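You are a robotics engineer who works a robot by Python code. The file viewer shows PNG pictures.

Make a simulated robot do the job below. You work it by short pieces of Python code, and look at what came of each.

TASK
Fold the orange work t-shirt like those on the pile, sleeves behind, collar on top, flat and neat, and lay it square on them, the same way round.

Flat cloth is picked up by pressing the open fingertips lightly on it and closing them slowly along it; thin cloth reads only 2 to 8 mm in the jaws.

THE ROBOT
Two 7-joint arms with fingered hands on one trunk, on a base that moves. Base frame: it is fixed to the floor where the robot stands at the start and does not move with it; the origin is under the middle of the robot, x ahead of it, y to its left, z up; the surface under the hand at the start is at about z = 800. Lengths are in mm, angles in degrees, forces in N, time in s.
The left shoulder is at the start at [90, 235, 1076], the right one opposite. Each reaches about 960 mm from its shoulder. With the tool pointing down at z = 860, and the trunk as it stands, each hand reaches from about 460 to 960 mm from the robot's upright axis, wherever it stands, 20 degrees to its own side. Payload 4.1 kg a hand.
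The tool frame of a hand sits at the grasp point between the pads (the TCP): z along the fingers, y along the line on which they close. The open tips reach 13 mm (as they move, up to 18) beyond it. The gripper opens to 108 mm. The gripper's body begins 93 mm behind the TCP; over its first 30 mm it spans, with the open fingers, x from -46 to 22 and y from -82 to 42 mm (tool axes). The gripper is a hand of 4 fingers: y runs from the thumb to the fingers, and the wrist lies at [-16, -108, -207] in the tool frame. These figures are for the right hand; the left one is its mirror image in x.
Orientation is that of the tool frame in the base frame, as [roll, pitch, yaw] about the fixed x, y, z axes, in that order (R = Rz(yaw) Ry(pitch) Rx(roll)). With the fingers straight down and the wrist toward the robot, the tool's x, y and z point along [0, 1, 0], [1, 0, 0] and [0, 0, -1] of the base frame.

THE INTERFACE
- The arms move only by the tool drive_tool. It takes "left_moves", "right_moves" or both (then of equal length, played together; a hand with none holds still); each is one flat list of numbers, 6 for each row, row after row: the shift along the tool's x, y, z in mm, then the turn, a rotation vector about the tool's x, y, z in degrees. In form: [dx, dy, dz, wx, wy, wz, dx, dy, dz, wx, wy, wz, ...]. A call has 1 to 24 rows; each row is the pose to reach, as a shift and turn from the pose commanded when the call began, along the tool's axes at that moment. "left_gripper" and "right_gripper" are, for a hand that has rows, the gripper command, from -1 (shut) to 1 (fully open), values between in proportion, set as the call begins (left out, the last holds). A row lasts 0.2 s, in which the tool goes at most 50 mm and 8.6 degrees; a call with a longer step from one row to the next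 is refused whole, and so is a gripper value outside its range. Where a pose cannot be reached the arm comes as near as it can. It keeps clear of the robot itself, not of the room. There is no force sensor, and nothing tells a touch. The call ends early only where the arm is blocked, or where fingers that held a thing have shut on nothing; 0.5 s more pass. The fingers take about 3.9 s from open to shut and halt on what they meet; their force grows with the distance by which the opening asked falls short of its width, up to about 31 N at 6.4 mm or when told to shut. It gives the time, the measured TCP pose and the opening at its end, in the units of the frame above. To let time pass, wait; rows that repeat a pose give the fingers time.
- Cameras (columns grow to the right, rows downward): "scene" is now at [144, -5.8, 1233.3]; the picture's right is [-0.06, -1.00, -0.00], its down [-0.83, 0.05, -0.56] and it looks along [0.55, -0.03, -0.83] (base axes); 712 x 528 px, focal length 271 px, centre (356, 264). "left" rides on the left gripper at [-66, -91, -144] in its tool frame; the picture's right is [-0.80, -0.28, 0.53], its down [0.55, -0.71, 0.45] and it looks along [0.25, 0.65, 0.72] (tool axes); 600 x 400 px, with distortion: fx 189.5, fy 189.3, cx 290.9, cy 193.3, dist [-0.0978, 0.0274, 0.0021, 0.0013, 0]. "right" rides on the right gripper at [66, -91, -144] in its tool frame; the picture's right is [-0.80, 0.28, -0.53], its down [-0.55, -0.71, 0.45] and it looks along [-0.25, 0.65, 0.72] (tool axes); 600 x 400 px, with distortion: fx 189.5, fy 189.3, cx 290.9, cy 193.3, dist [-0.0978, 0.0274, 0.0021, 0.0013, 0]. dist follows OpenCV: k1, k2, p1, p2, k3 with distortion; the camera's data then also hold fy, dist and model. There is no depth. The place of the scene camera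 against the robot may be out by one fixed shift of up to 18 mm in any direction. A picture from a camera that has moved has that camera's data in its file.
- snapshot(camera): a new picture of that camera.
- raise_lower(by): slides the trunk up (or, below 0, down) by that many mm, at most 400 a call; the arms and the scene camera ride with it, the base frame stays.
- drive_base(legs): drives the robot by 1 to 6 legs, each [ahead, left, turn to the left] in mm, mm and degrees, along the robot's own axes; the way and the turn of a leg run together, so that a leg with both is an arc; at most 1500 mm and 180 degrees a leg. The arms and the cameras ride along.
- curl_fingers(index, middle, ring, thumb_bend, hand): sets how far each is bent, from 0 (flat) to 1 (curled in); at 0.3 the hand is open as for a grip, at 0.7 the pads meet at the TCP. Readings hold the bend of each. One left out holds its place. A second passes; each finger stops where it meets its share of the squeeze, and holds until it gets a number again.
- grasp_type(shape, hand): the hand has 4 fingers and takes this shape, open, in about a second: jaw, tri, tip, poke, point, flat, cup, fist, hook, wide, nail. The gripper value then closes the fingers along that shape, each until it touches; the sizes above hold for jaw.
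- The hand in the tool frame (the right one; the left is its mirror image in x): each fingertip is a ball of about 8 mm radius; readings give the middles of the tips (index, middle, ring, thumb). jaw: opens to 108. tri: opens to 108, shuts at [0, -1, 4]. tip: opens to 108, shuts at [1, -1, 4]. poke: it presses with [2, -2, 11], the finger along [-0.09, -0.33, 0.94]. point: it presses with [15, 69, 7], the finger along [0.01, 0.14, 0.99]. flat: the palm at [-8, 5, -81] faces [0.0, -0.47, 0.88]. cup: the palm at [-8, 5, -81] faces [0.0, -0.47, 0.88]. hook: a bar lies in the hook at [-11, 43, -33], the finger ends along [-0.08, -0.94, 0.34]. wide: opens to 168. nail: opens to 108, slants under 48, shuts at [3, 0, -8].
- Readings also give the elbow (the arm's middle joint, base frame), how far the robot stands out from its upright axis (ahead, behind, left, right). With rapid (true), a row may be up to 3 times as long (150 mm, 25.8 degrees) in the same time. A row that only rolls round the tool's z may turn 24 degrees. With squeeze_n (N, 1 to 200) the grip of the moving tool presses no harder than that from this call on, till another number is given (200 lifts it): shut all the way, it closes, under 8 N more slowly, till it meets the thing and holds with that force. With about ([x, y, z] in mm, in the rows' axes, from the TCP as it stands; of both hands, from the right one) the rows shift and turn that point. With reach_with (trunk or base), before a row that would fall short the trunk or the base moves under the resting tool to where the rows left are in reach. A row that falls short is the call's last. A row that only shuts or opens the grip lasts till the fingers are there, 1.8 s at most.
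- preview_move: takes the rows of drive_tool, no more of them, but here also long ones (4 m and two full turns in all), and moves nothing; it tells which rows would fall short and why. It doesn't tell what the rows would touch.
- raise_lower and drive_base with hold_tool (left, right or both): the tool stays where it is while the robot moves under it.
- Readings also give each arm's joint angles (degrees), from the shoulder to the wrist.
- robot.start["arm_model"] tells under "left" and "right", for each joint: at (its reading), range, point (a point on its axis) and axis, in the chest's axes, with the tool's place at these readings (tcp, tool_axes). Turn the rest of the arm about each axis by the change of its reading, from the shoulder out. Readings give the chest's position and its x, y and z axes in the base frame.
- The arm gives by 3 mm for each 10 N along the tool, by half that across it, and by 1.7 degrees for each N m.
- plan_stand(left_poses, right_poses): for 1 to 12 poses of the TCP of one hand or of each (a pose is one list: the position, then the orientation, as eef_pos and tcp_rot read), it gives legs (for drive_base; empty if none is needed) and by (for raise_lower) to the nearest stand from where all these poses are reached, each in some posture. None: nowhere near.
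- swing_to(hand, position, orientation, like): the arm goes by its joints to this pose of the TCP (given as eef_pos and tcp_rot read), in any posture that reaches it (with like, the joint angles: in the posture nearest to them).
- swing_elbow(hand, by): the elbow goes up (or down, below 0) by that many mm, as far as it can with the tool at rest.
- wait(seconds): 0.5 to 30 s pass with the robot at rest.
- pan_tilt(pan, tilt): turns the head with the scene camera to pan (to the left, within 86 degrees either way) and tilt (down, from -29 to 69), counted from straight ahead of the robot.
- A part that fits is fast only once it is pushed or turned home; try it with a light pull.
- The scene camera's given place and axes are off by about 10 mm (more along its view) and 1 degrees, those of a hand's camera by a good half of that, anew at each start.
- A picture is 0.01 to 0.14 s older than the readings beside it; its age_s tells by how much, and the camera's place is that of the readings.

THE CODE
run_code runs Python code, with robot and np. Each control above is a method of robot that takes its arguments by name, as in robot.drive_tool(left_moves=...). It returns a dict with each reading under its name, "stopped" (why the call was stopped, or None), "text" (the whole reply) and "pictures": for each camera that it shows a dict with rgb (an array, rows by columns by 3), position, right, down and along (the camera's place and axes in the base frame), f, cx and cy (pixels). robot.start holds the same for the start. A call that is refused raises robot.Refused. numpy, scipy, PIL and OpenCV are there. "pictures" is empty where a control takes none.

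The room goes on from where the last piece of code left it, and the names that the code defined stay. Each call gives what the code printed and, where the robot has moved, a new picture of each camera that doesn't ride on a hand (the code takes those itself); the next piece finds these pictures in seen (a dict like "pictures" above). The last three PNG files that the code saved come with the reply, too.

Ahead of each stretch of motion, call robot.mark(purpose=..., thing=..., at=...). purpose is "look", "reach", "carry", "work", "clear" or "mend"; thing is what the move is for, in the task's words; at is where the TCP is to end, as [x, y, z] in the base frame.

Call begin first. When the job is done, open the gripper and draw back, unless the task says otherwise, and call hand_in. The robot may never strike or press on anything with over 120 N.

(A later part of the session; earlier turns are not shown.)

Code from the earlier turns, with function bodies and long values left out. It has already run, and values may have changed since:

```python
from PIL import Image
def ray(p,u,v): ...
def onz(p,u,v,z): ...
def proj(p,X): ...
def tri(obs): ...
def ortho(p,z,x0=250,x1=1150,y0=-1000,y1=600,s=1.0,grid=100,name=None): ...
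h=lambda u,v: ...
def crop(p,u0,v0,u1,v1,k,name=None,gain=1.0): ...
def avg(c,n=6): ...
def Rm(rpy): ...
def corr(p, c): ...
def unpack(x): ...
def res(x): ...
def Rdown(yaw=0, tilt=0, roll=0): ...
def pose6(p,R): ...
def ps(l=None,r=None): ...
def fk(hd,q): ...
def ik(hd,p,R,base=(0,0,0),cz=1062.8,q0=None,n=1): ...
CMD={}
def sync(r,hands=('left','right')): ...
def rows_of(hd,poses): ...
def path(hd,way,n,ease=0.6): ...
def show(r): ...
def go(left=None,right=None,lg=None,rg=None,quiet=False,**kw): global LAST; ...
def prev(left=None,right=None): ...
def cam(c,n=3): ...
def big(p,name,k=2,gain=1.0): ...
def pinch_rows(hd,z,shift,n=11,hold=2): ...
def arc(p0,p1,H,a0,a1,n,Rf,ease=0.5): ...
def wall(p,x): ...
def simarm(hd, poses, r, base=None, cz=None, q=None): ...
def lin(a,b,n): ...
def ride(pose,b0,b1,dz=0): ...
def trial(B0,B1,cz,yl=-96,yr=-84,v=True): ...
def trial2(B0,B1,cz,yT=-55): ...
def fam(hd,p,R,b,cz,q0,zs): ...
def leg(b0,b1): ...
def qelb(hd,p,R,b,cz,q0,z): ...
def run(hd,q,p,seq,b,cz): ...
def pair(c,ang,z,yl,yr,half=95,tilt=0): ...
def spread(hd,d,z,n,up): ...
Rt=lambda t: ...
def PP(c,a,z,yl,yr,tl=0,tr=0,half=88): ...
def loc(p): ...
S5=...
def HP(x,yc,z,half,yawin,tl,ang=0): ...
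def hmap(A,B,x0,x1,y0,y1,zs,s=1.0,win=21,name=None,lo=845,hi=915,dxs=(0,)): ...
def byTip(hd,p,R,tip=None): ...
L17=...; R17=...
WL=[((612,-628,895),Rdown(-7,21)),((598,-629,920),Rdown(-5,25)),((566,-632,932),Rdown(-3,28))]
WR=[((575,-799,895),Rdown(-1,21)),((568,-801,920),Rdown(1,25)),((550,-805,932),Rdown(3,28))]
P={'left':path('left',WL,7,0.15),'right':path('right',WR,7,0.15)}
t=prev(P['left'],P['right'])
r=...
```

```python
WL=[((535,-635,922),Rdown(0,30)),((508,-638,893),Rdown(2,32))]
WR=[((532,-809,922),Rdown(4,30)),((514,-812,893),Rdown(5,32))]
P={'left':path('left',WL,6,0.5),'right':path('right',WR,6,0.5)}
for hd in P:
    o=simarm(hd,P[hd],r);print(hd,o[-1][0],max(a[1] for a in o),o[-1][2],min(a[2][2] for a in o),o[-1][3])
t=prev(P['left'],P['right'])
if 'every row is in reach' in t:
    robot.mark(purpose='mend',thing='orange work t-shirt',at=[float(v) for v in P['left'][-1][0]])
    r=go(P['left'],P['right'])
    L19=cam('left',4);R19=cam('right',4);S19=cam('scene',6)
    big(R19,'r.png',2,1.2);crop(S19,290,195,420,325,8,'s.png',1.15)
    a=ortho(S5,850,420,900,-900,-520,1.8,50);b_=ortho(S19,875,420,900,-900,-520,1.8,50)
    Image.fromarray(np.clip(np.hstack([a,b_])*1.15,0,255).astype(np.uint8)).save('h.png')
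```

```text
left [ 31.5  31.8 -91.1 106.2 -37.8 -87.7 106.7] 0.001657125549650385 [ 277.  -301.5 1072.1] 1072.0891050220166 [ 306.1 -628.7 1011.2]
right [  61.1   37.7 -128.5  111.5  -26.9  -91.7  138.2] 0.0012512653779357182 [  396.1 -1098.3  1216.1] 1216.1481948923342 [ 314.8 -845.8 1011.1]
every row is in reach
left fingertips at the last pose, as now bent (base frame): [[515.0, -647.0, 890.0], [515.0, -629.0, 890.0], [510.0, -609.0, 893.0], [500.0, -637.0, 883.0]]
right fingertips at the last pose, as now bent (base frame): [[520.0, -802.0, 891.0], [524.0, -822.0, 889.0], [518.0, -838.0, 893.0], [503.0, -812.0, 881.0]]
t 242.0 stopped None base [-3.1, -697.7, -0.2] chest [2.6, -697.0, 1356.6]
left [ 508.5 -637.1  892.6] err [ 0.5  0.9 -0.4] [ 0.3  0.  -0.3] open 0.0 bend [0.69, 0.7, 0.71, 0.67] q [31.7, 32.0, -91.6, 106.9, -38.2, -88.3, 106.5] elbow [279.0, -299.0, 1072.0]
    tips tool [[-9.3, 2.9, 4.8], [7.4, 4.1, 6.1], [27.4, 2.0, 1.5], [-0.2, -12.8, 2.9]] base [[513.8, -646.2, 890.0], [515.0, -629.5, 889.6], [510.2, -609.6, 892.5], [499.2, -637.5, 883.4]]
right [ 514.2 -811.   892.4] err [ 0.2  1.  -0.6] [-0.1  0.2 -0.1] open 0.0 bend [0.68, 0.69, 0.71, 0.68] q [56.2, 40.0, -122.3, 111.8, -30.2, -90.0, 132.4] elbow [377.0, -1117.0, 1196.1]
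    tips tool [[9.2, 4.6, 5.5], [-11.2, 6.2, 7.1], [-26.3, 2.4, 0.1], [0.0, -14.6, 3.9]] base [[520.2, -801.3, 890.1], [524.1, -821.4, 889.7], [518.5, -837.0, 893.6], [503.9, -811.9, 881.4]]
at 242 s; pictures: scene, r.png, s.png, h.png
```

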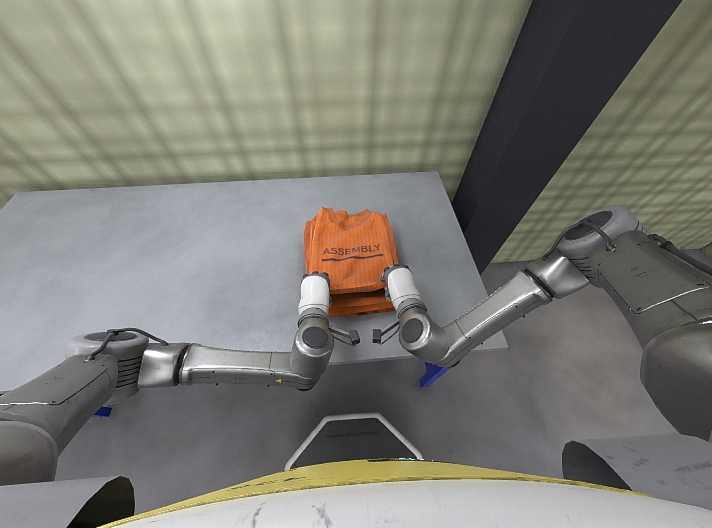

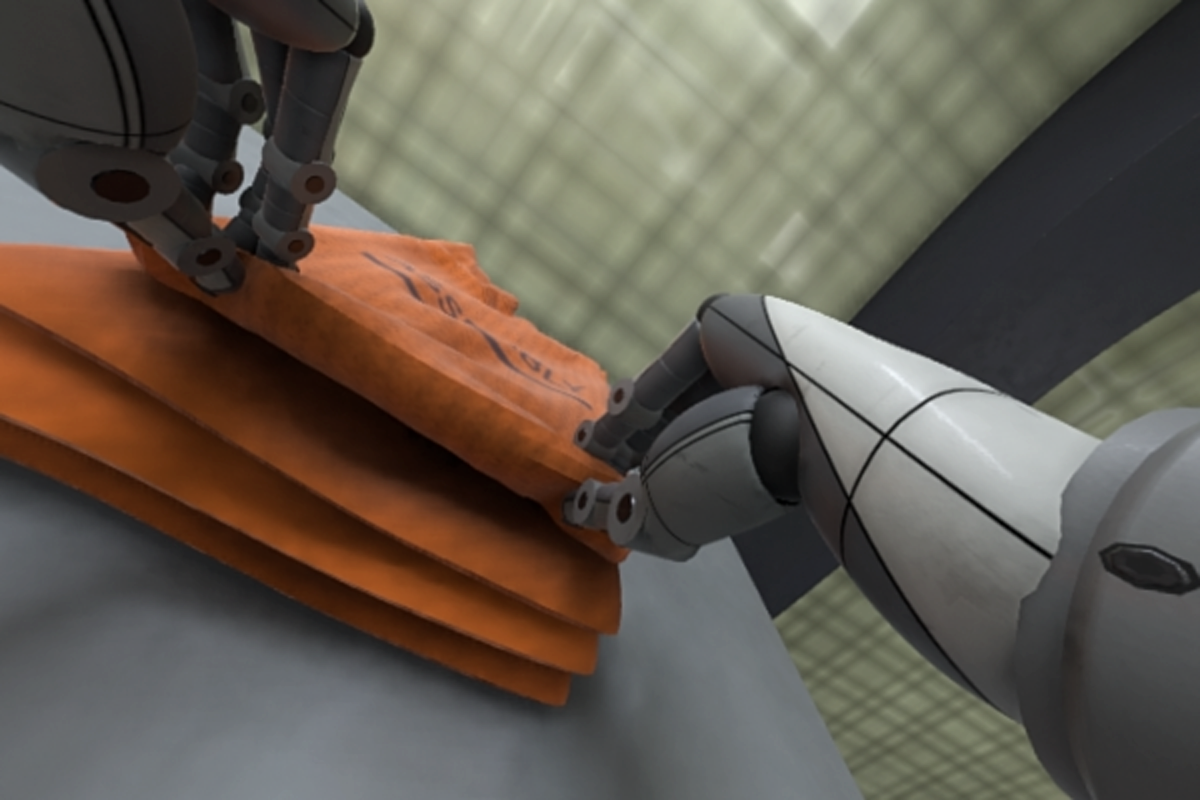

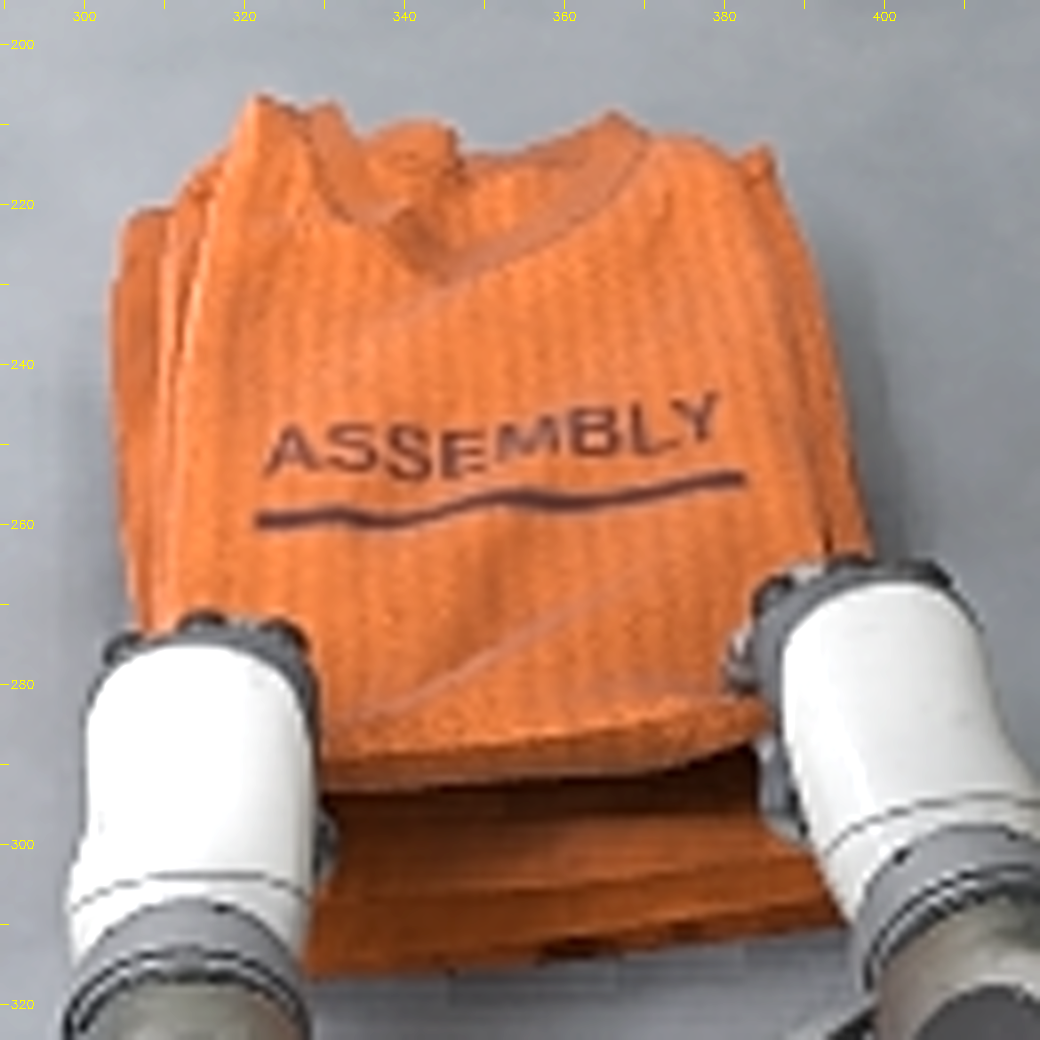

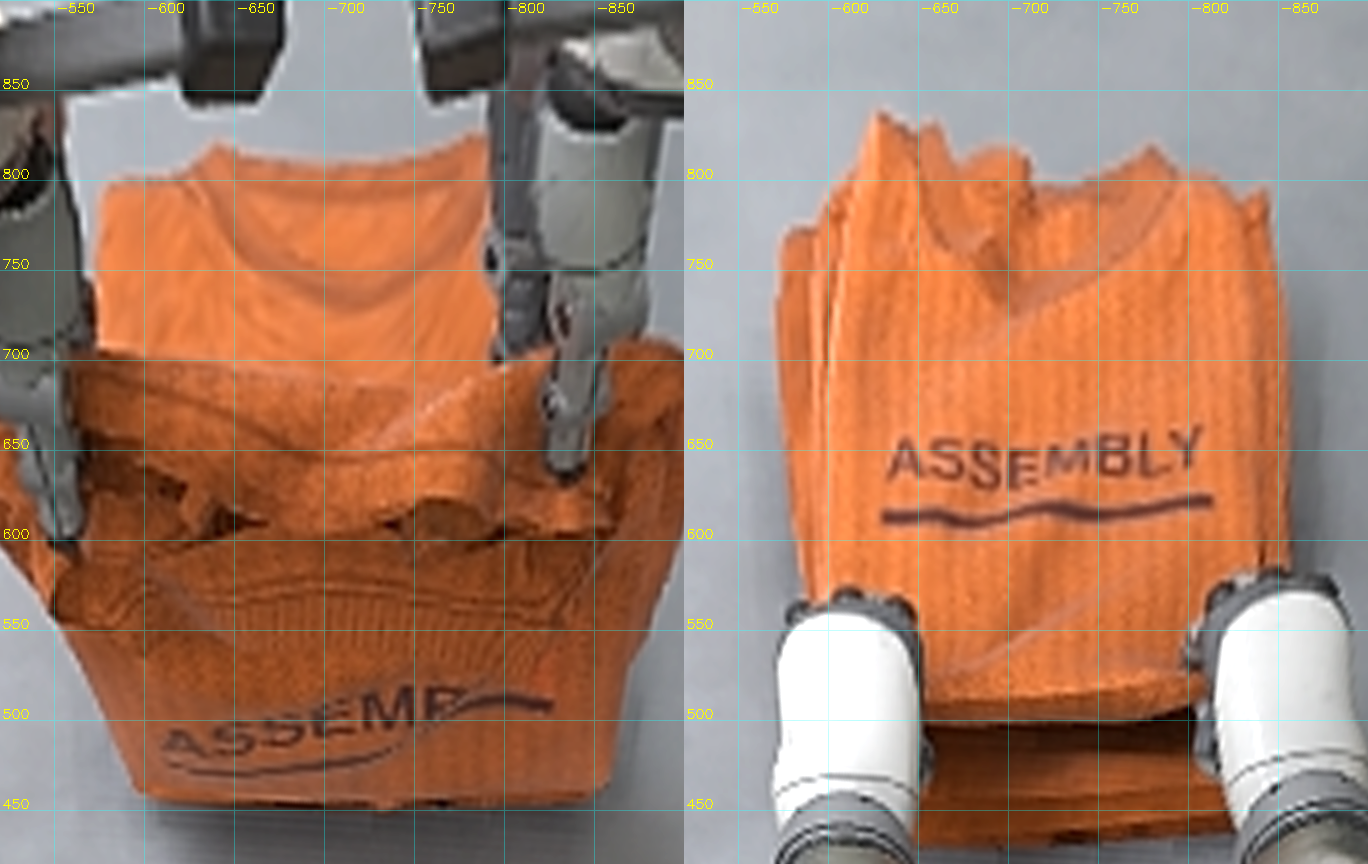

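```python
LP=path('left',[((499,-636,880),Rdown(2,30))],3,0.5);RP=path('right',[((505,-811,880),Rdown(5,30))],3,0.5)
robot.mark(purpose='carry',thing='orange work t-shirt',at=[499,-636,880])
r=go(LP,RP)
A={'left':(np.array([495,-636,891.]),Rdown(2,26)),'right':(np.array([501,-811,891.]),Rdown(5,26))}
Wy={'left':[((497,-635,925),Rdown(1,20)),((560,-630,970),Rdown(-2,8)),((725,-618,985),Rdown(-8,-15))],
    'right':[((503,-810,925),Rdown(5,20)),((565,-805,970),Rdown(6,8)),((730,-796,985),Rdown(8,-15))]}
P={}
for hd in ('left','right'):
    p1=lin(CMD[hd],A[hd],6)
    sv=CMD[hd];CMD[hd]=A[hd];p2=path(hd,Wy[hd],15,0.7);CMD[hd]=sv
    P[hd]=p1+p2
    o=simarm(hd,P[hd],r);print(hd,o[-1][0],max(a[1] for a in o),o[-1][2],min(a[2][2] for a in o))
t=prev(P['left'],P['right'])
if 'every row is in reach' in t:
    robot.mark(purpose='clear',thing='orange work t-shirt',at=[float(v) for v in P['left'][-1][0]])
    r=go(P['left'],P['right'],0,0)
    L20=cam('left',6);R20=cam('right',6);S20=cam('scene',6)
    big(R20,'r.png',2,1.2);big(L20,'l.png',2,1.2);crop(S20,290,195,420,325,8,'s.png',1.15)
```

```text
t 243.4 stopped None base [-3.1, -697.7, -0.2] chest [2.2, -697.0, 1356.8]
left [ 500.7 -635.6  881.7] err [1.7 0.4 1.7] [ 0.1 -0.6 -0.3] open 0.0 bend [0.69, 0.7, 0.71, 0.67] q [30.7, 32.1, -91.7, 106.5, -38.0, -87.4, 106.9] elbow [272.0, -298.0, 1069.0]
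    tips tool [[-9.3, 2.9, 4.8], [7.4, 4.1, 6.1], [27.4, 2.0, 1.5], [-0.2, -12.8, 2.9]] base [[505.9, -644.7, 879.0], [507.1, -628.0, 878.5], [502.4, -608.1, 881.5], [491.2, -636.1, 872.7]]
right [ 505.3 -810.8  880.4] err [0.3 0.2 0.4] [0.3 0.  0. ] open 0.0 bend [0.68, 0.69, 0.71, 0.68] q [55.0, 39.8, -122.2, 111.5, -29.7, -89.0, 132.5] elbow [373.0, -1117.0, 1190.0]
    tips tool [[9.2, 4.6, 5.5], [-11.2, 6.2, 7.1], [-26.3, 2.4, 0.1], [0.0, -14.6, 3.9]] base [[511.2, -801.0, 878.0], [515.2, -821.2, 877.3], [509.7, -836.8, 881.4], [494.6, -811.7, 869.7]]
left [ 62.9  30.5 -67.3  80.   51.9 -71.6  55.1] 0.00538089370635306 [ 430.  -357.9 1232.9] 1070.0988217993818
right [  88.5   34.3 -111.4   81.7   75.1  -41.9   69.5] 0.013181414388599265 [  460.5 -1019.4  1383.8] 1193.3217488804762
every row is in reach
left fingertips at the last pose, as now bent (base frame): [[726.0, -628.0, 980.0], [729.0, -610.0, 978.0], [731.0, -590.0, 984.0], [713.0, -616.0, 986.0]]
right fingertips at the last pose, as now bent (base frame): [[732.0, -786.0, 978.0], [735.0, -806.0, 976.0], [736.0, -822.0, 983.0], [714.0, -798.0, 984.0]]
t 248.9 stopped None base [-3.1, -697.7, -0.2] chest [5.3, -696.6, 1356.3]
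left [ 726.6 -616.9  984.2] err [ 1.6  1.1 -0.8] [-0.  -0.2 -0.1] open 55.4 bend [0.5, 0.5, 0.5, 0.48] q [63.1, 31.7, -67.8, 82.5, 51.5, -71.9, 56.6] elbow [431.0, -350.0, 1235.0]
    tips tool [[-8.7, 35.5, 3.6], [10.5, 35.1, 3.8], [28.5, 34.3, -0.3], [2.6, -36.0, 1.9]] base [[758.4, -630.2, 971.7], [760.7, -611.1, 971.6], [763.5, -593.4, 975.7], [692.0, -609.4, 991.6]]
right [ 730.5 -795.3  983.5] err [ 0.5  0.7 -1.5] [ 0.4  0.1 -0.1] open 54.6 bend [0.5, 0.5, 0.5, 0.49] q [91.3, 34.8, -115.5, 84.4, 74.9, -39.0, 73.1] elbow [463.0, -1017.0, 1399.0]
    tips tool [[8.3, 35.3, 4.9], [-10.4, 34.1, 4.5], [-28.4, 34.9, 0.4], [-2.5, -34.6, 3.2]] base [[761.9, -782.5, 969.7], [763.4, -801.1, 970.3], [767.7, -818.7, 973.9], [696.9, -802.5, 989.3]]
at 249 s; pictures: scene, r.png, l.png, s.png
```

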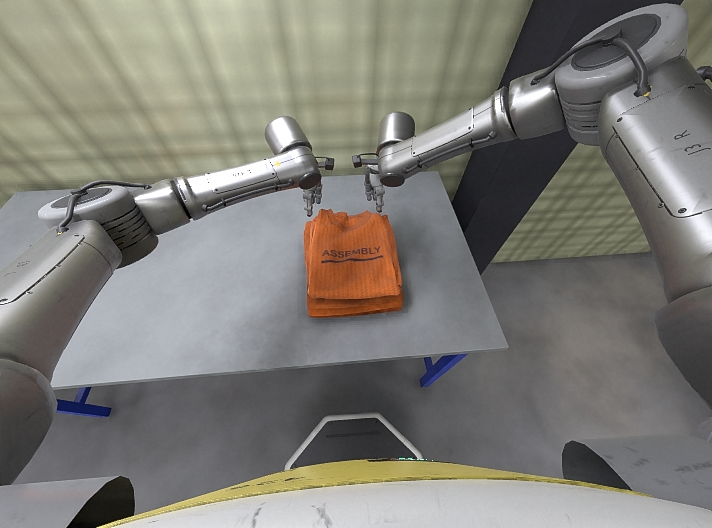

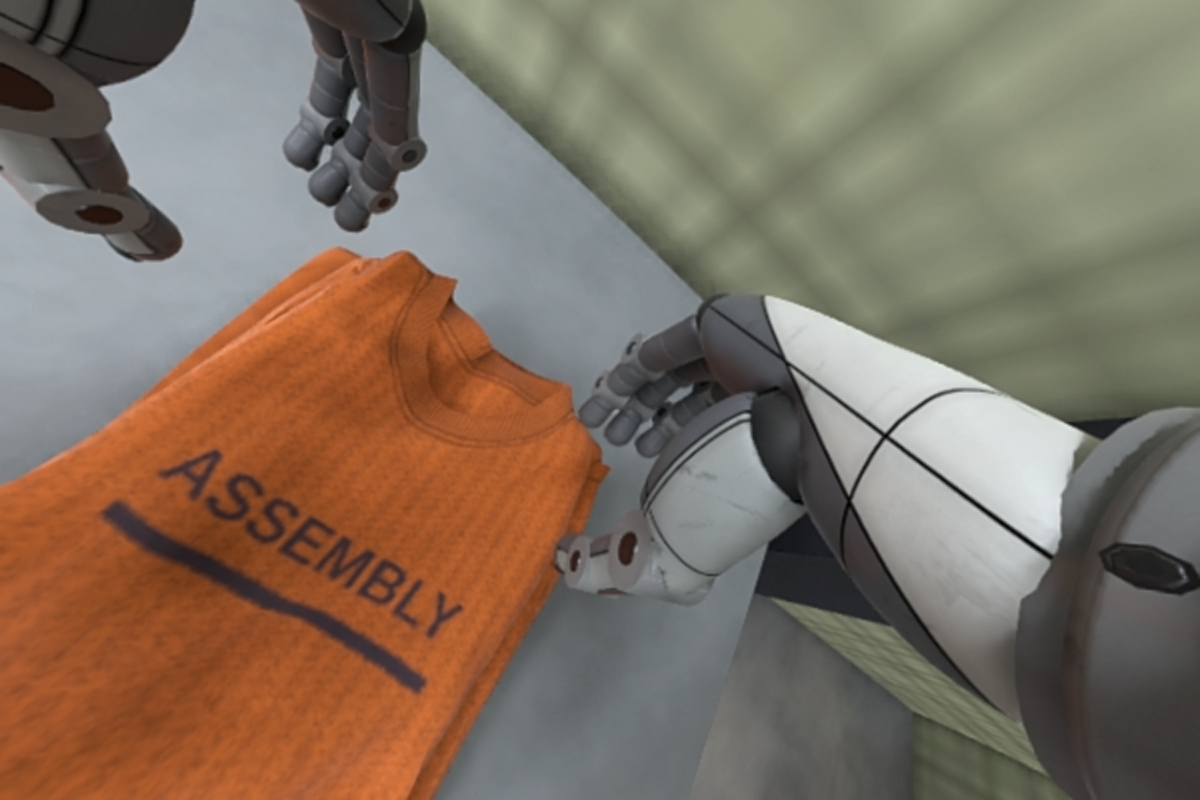

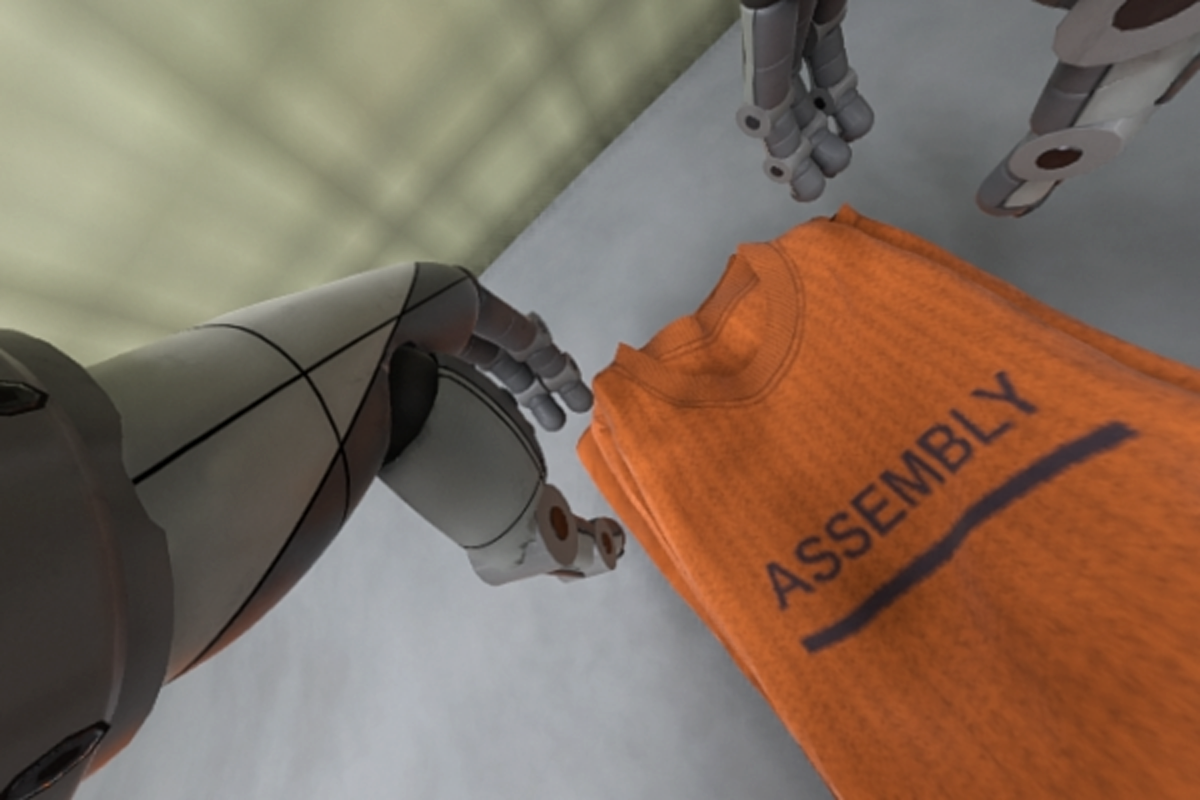

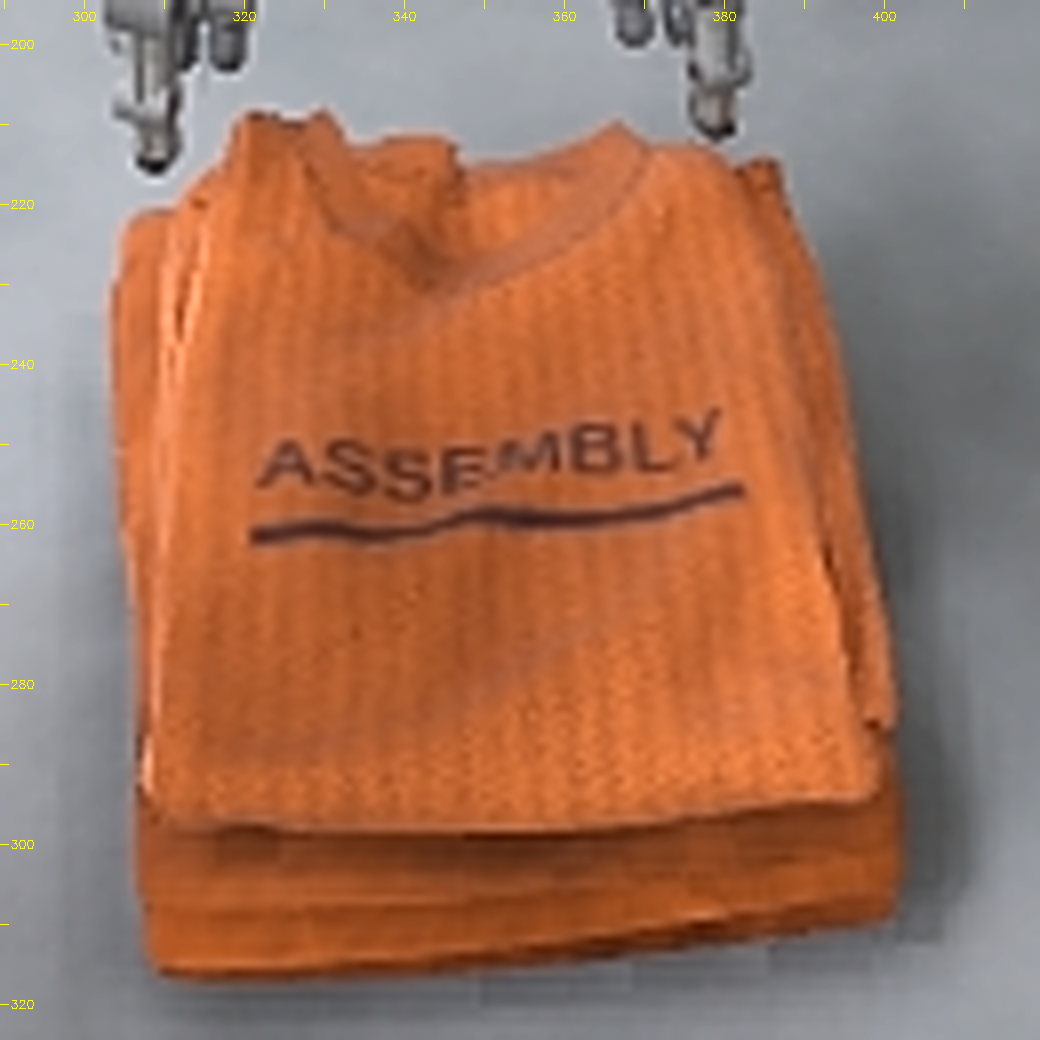

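```python
Z,Cf=hmap(L20,R20,460,860,-890,-540,np.arange(836,930,2),name='h.png',dxs=(0,1.5,3),win=17)
crop(L20,275,90,445,260,6,'l.png',1.3);crop(R20,150,105,320,275,6,'r.png',1.3)
print('collar L',tri([(L20,*h(620,343)),(R20,*h(456,280)),(S20,330,208.5)]))
print('collar R',tri([(L20,*h(741,244)),(R20,*h(570,386)),(S20,367,209.5)]))
print('shoulder L',tri([(L20,*h(594,378)),(R20,*h(403,251)),(S20,320,209)]))
print('shoulder R low',tri([(L20,*h(846,204)),(R20,*h(609,468)),(S20,386,214.5)]))
print('pile corner L',tri([(L20,*h(578,447)),(R20,*h(338,247)),(S20,305,221.5)]))
print('underline L',tri([(L20,*h(808,645)),(R20,*h(108,510)),(S20,320.5,261.5)]))
print('underline R',tri([(L20,*h(1130,427)),(R20,*h(421,686)),(S20,382.5,255.5)]))
for u_,v_ in [(309,297),(355,298.5),(399,294)]: print('nose',onz(S20,u_,v_,866))
for u_,v_ in [(307.5,307.5),(355,306.5),(402,300.5)]: print('pile edge',onz(S20,u_,v_,846))
```

```text
collar L (array([ 819.2, -660.2,  879.4]), [1.5, 2.4, 3.9])
collar R (array([ 817. , -782.8,  872.3]), [0.5, 0.9, 0.7])
shoulder L (array([ 799.4, -628.3,  898.5]), [2.4, 1.7, 3.4])
shoulder R low (array([ 778.2, -842.7,  885.2]), [0.6, 1.4, 1.5])
pile corner L (array([ 787.5, -573.7,  852.3]), [2.8, 2.9, 5.1])
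underline L (array([ 595.6, -633. ,  889.1]), [2.5, 3.3, 4.6])
underline R (array([ 603.4, -810. ,  896.6]), [2.5, 2.6, 1.4])
nose [ 496.3 -595.8  866. ]
nose [ 484.3 -721.8  866. ]
nose [ 491.  -844.4  866. ]
pile edge [ 474.5 -589.7  846. ]
pile edge [ 469.8 -721.   846. ]
pile edge [ 480.4 -854.   846. ]
at 249 s; pictures: h.png, l.png, r.png
```

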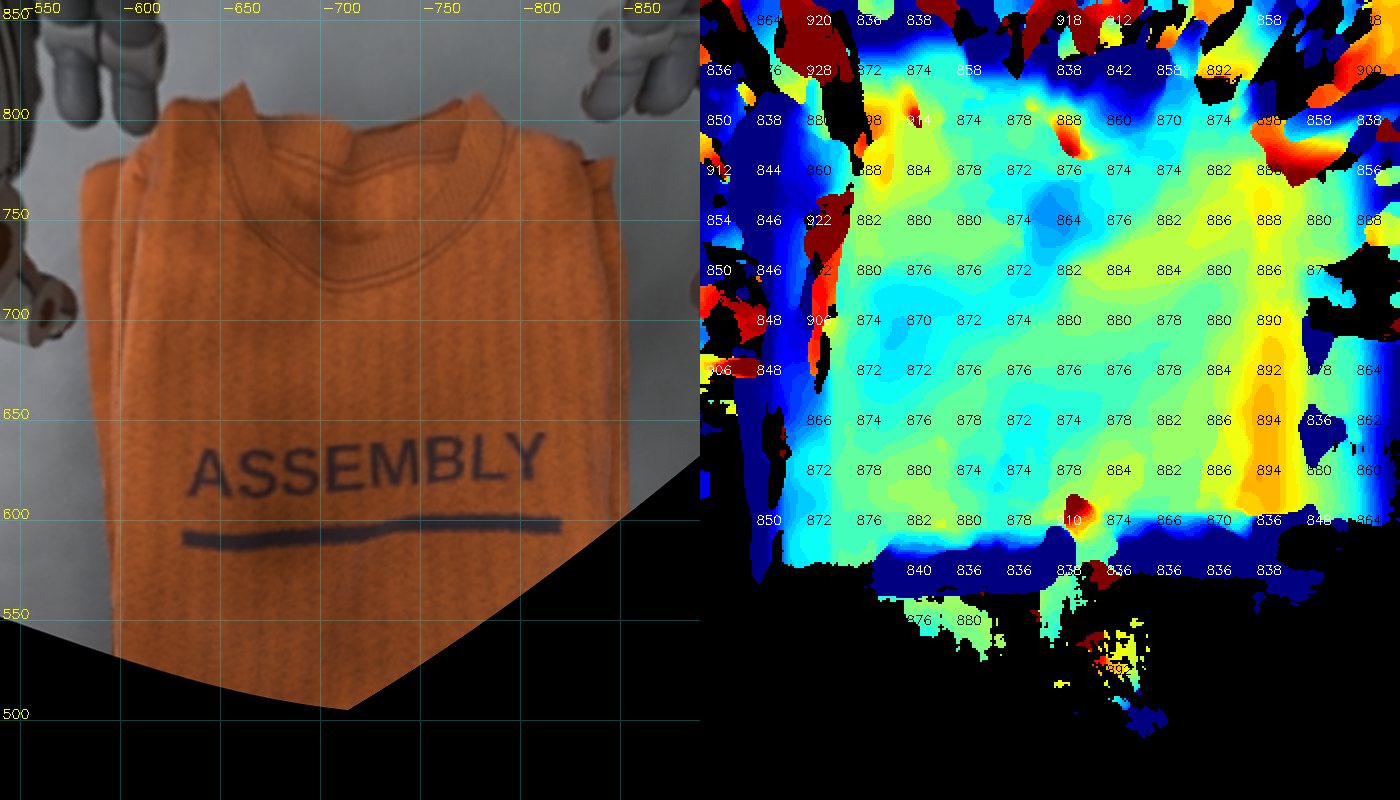

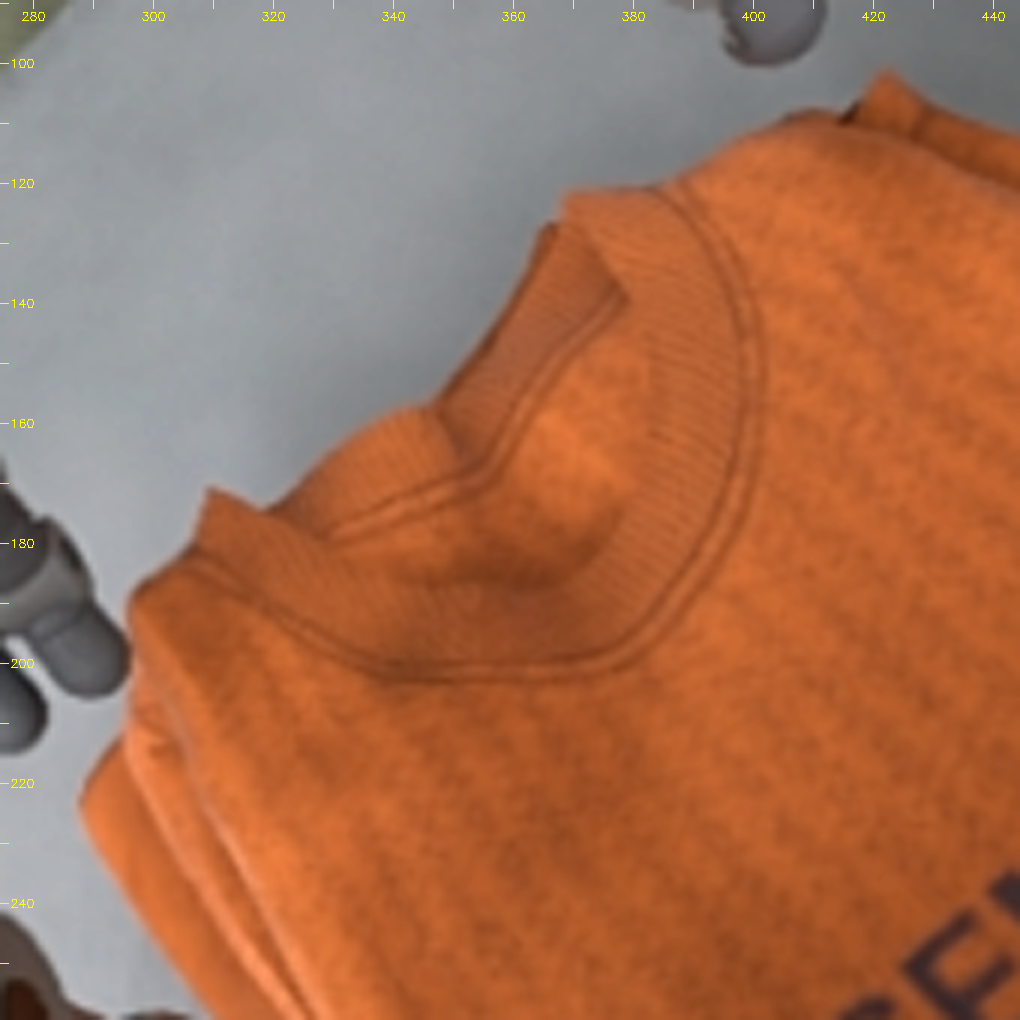

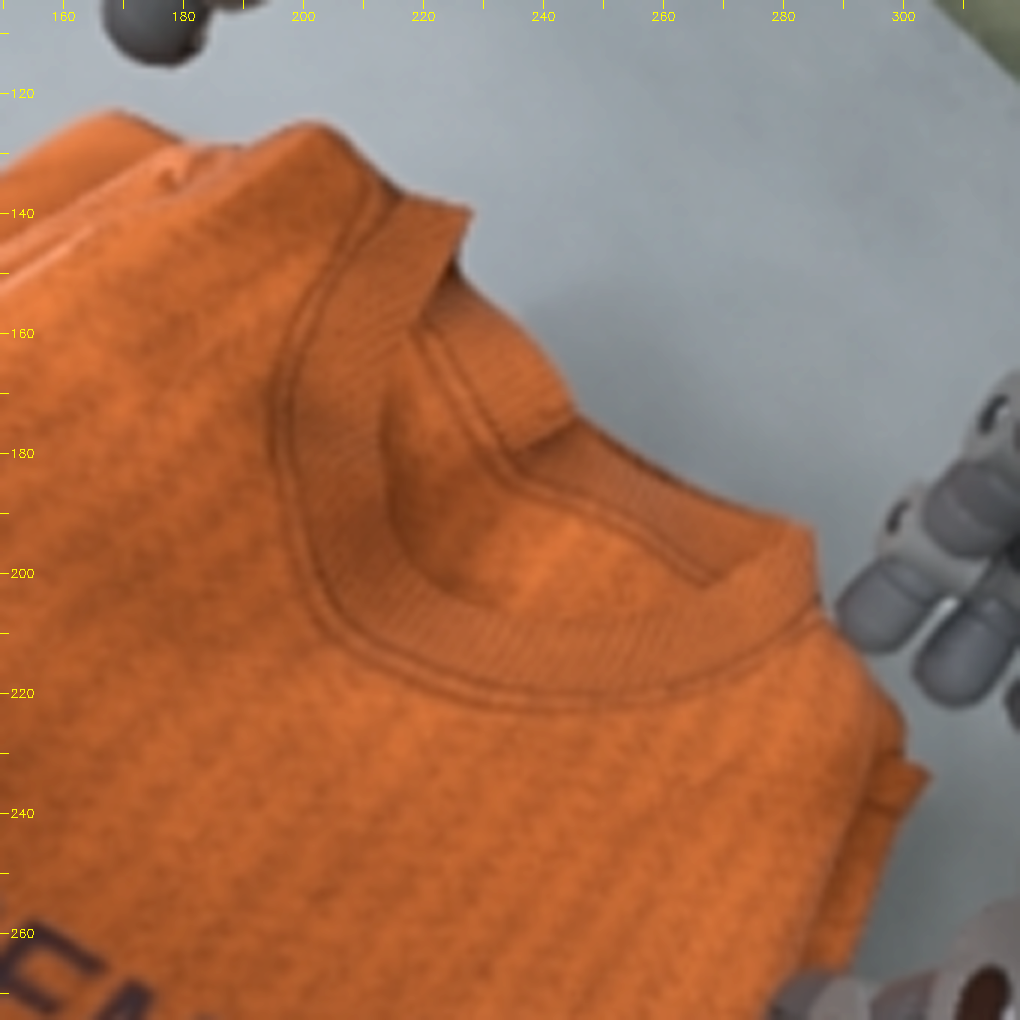

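```python
RLs=Rdown(-3,-15);tipL=[1,35.3,3.7]
WL=[byTip('left',(768,-645,925),Rdown(-5,-15),tipL),byTip('left',(772,-648,895),RLs,tipL),byTip('left',(772,-646,881),RLs,tipL)]
LP=path('left',WL,7,0.7)
t=prev(LP,None)
if 'every row is in reach' in t:
    robot.mark(purpose='work',thing='left shoulder of the orange work t-shirt',at=[float(v) for v in LP[-1][0]])
    r=go(LP,None)
    L21=cam('left',4);R21=cam('right',4)
    big(R21,'r.png',2,1.2);big(L21,'l.png',2,1.2)
```

```text
every row is in reach
left fingertips at the last pose, as now bent (base frame): [[772.0, -655.0, 881.0], [773.0, -636.0, 881.0], [775.0, -618.0, 885.0], [705.0, -640.0, 901.0]]
t 250.8 stopped None base [-3.1, -697.7, -0.2] chest [5.0, -696.9, 1356.6]
left [ 740.4 -644.6  893.7] err [ 1.5  0.7 -0. ] [-0.  -0.3 -0.2] open 55.4 bend [0.5, 0.5, 0.5, 0.48] q [60.3, 21.4, -71.8, 65.7, 46.6, -63.6, 59.2] elbow [426.0, -410.0, 1193.0]
    tips tool [[-8.7, 35.5, 3.6], [10.5, 35.1, 3.8], [28.5, 34.3, -0.3], [2.6, -36.0, 1.9]] base [[773.3, -655.2, 881.2], [773.9, -636.0, 881.1], [775.2, -618.0, 885.3], [705.3, -640.0, 901.0]]
right [ 730.3 -795.6  983.7] err [ 0.3  0.4 -1.3] [ 0.4 -0.  -0.1] open 54.6 bend [0.5, 0.5, 0.5, 0.49] q [91.3, 34.8, -115.5, 84.4, 74.9, -39.0, 73.1] elbow [463.0, -1017.0, 1399.0]
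    tips tool [[8.3, 35.3, 4.9], [-10.4, 34.1, 4.5], [-28.4, 34.9, 0.4], [-2.5, -34.6, 3.2]] base [[761.7, -782.8, 969.9], [763.2, -801.4, 970.5], [767.5, -819.0, 974.1], [696.7, -802.8, 989.5]]
at 251 s; pictures: scene, r.png, l.png
```

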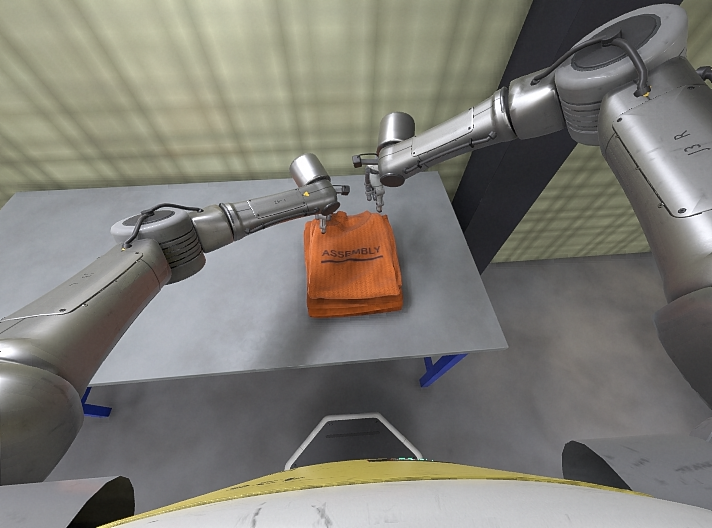

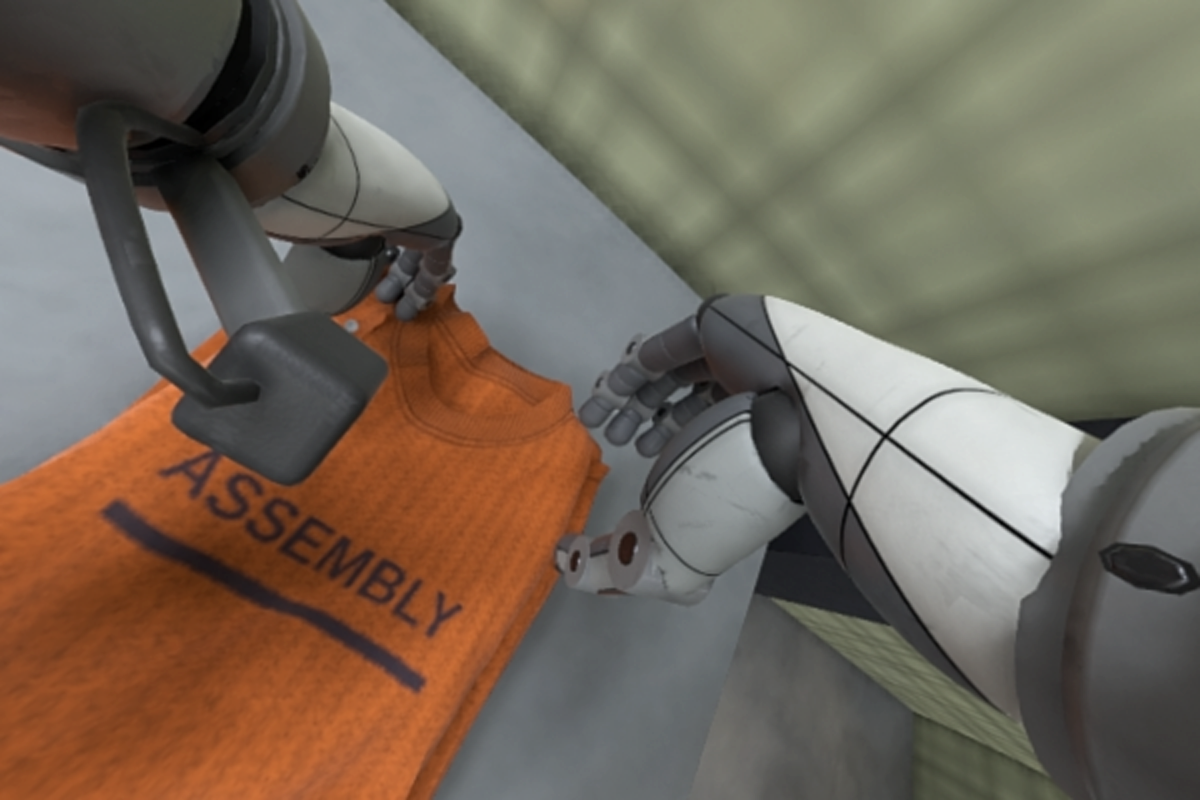

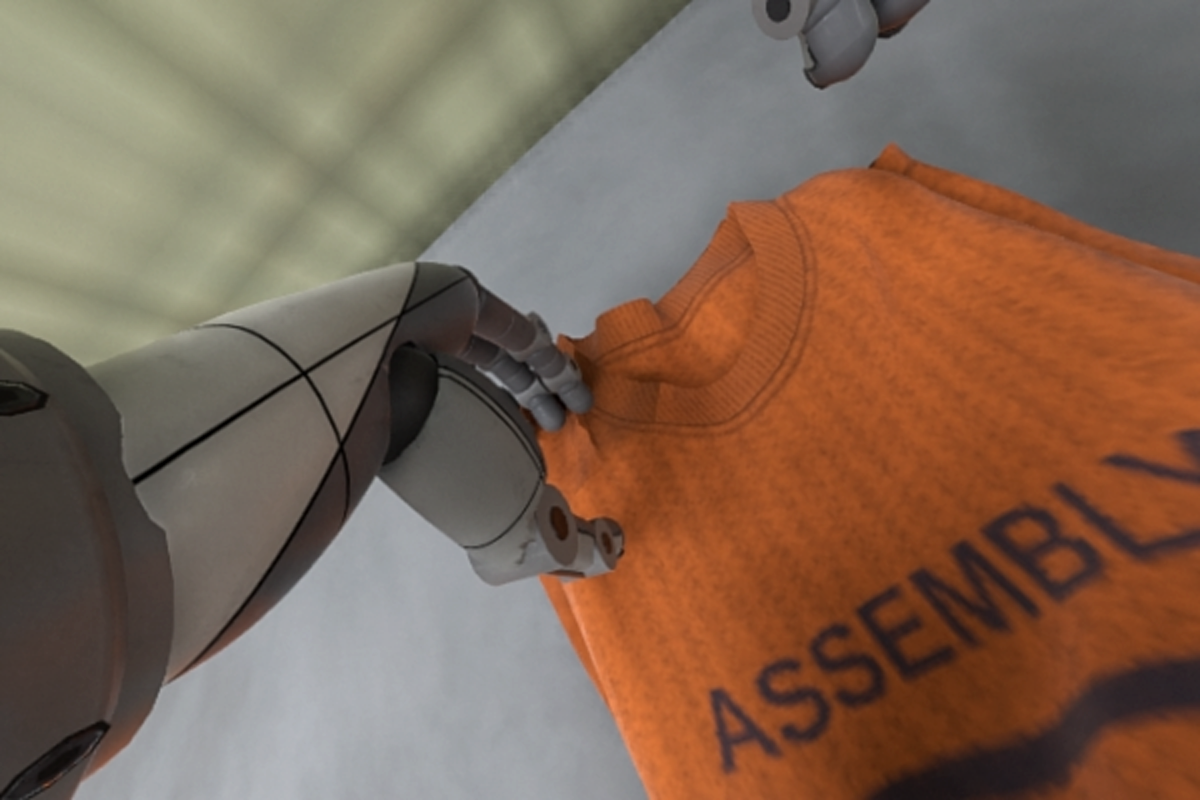

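```python
pl,Rl=CMD['left']
LP=[(pl+d,Rl) for d in ([0,4,-2],[-0.5,12,-2.5],[-1,20,-3],[-1.5,27,-3],[-2,31,-3])]
robot.mark(purpose='work',thing='left shoulder of the orange work t-shirt',at=[float(v) for v in LP[-1][0]])
r=go(LP,None)
L22=cam('left',4);R22=cam('right',4);S22=cam('scene',6)
big(R22,'r.png',2,1.2);big(L22,'l.png',2,1.2);crop(S22,290,195,420,325,8,'s.png',1.15);
```

```text
t 252.1 stopped None base [-3.1, -697.7, -0.2] chest [4.8, -697.0, 1356.6]
left [ 738.8 -613.9  891.1] err [1.9 0.4 0.4] [-0.1 -0.4 -0.2] open 54.0 bend [0.5, 0.5, 0.5, 0.48] q [58.6, 25.0, -70.9, 68.6, 46.4, -63.1, 58.0] elbow [420.0, -384.0, 1191.0]
    tips tool [[-8.8, 33.9, 5.5], [9.8, 33.3, 3.8], [28.5, 34.3, -0.3], [2.6, -36.0, 1.9]] base [[769.7, -624.5, 877.2], [770.6, -605.9, 879.0], [773.6, -587.3, 882.7], [703.7, -609.3, 898.3]]
right [ 730.3 -795.8  983.6] err [ 0.3  0.2 -1.4] [ 0.4 -0.  -0.1] open 54.6 bend [0.5, 0.5, 0.5, 0.49] q [91.2, 34.8, -115.5, 84.3, 74.9, -39.0, 73.0] elbow [463.0, -1017.0, 1399.0]
    tips tool [[8.3, 35.3, 4.9], [-10.4, 34.1, 4.5], [-28.4, 34.9, 0.4], [-2.5, -34.6, 3.2]] base [[761.7, -783.0, 969.8], [763.2, -801.6, 970.4], [767.5, -819.2, 974.0], [696.7, -803.0, 989.4]]
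at 252 s; pictures: scene, r.png, l.png, s.png
```

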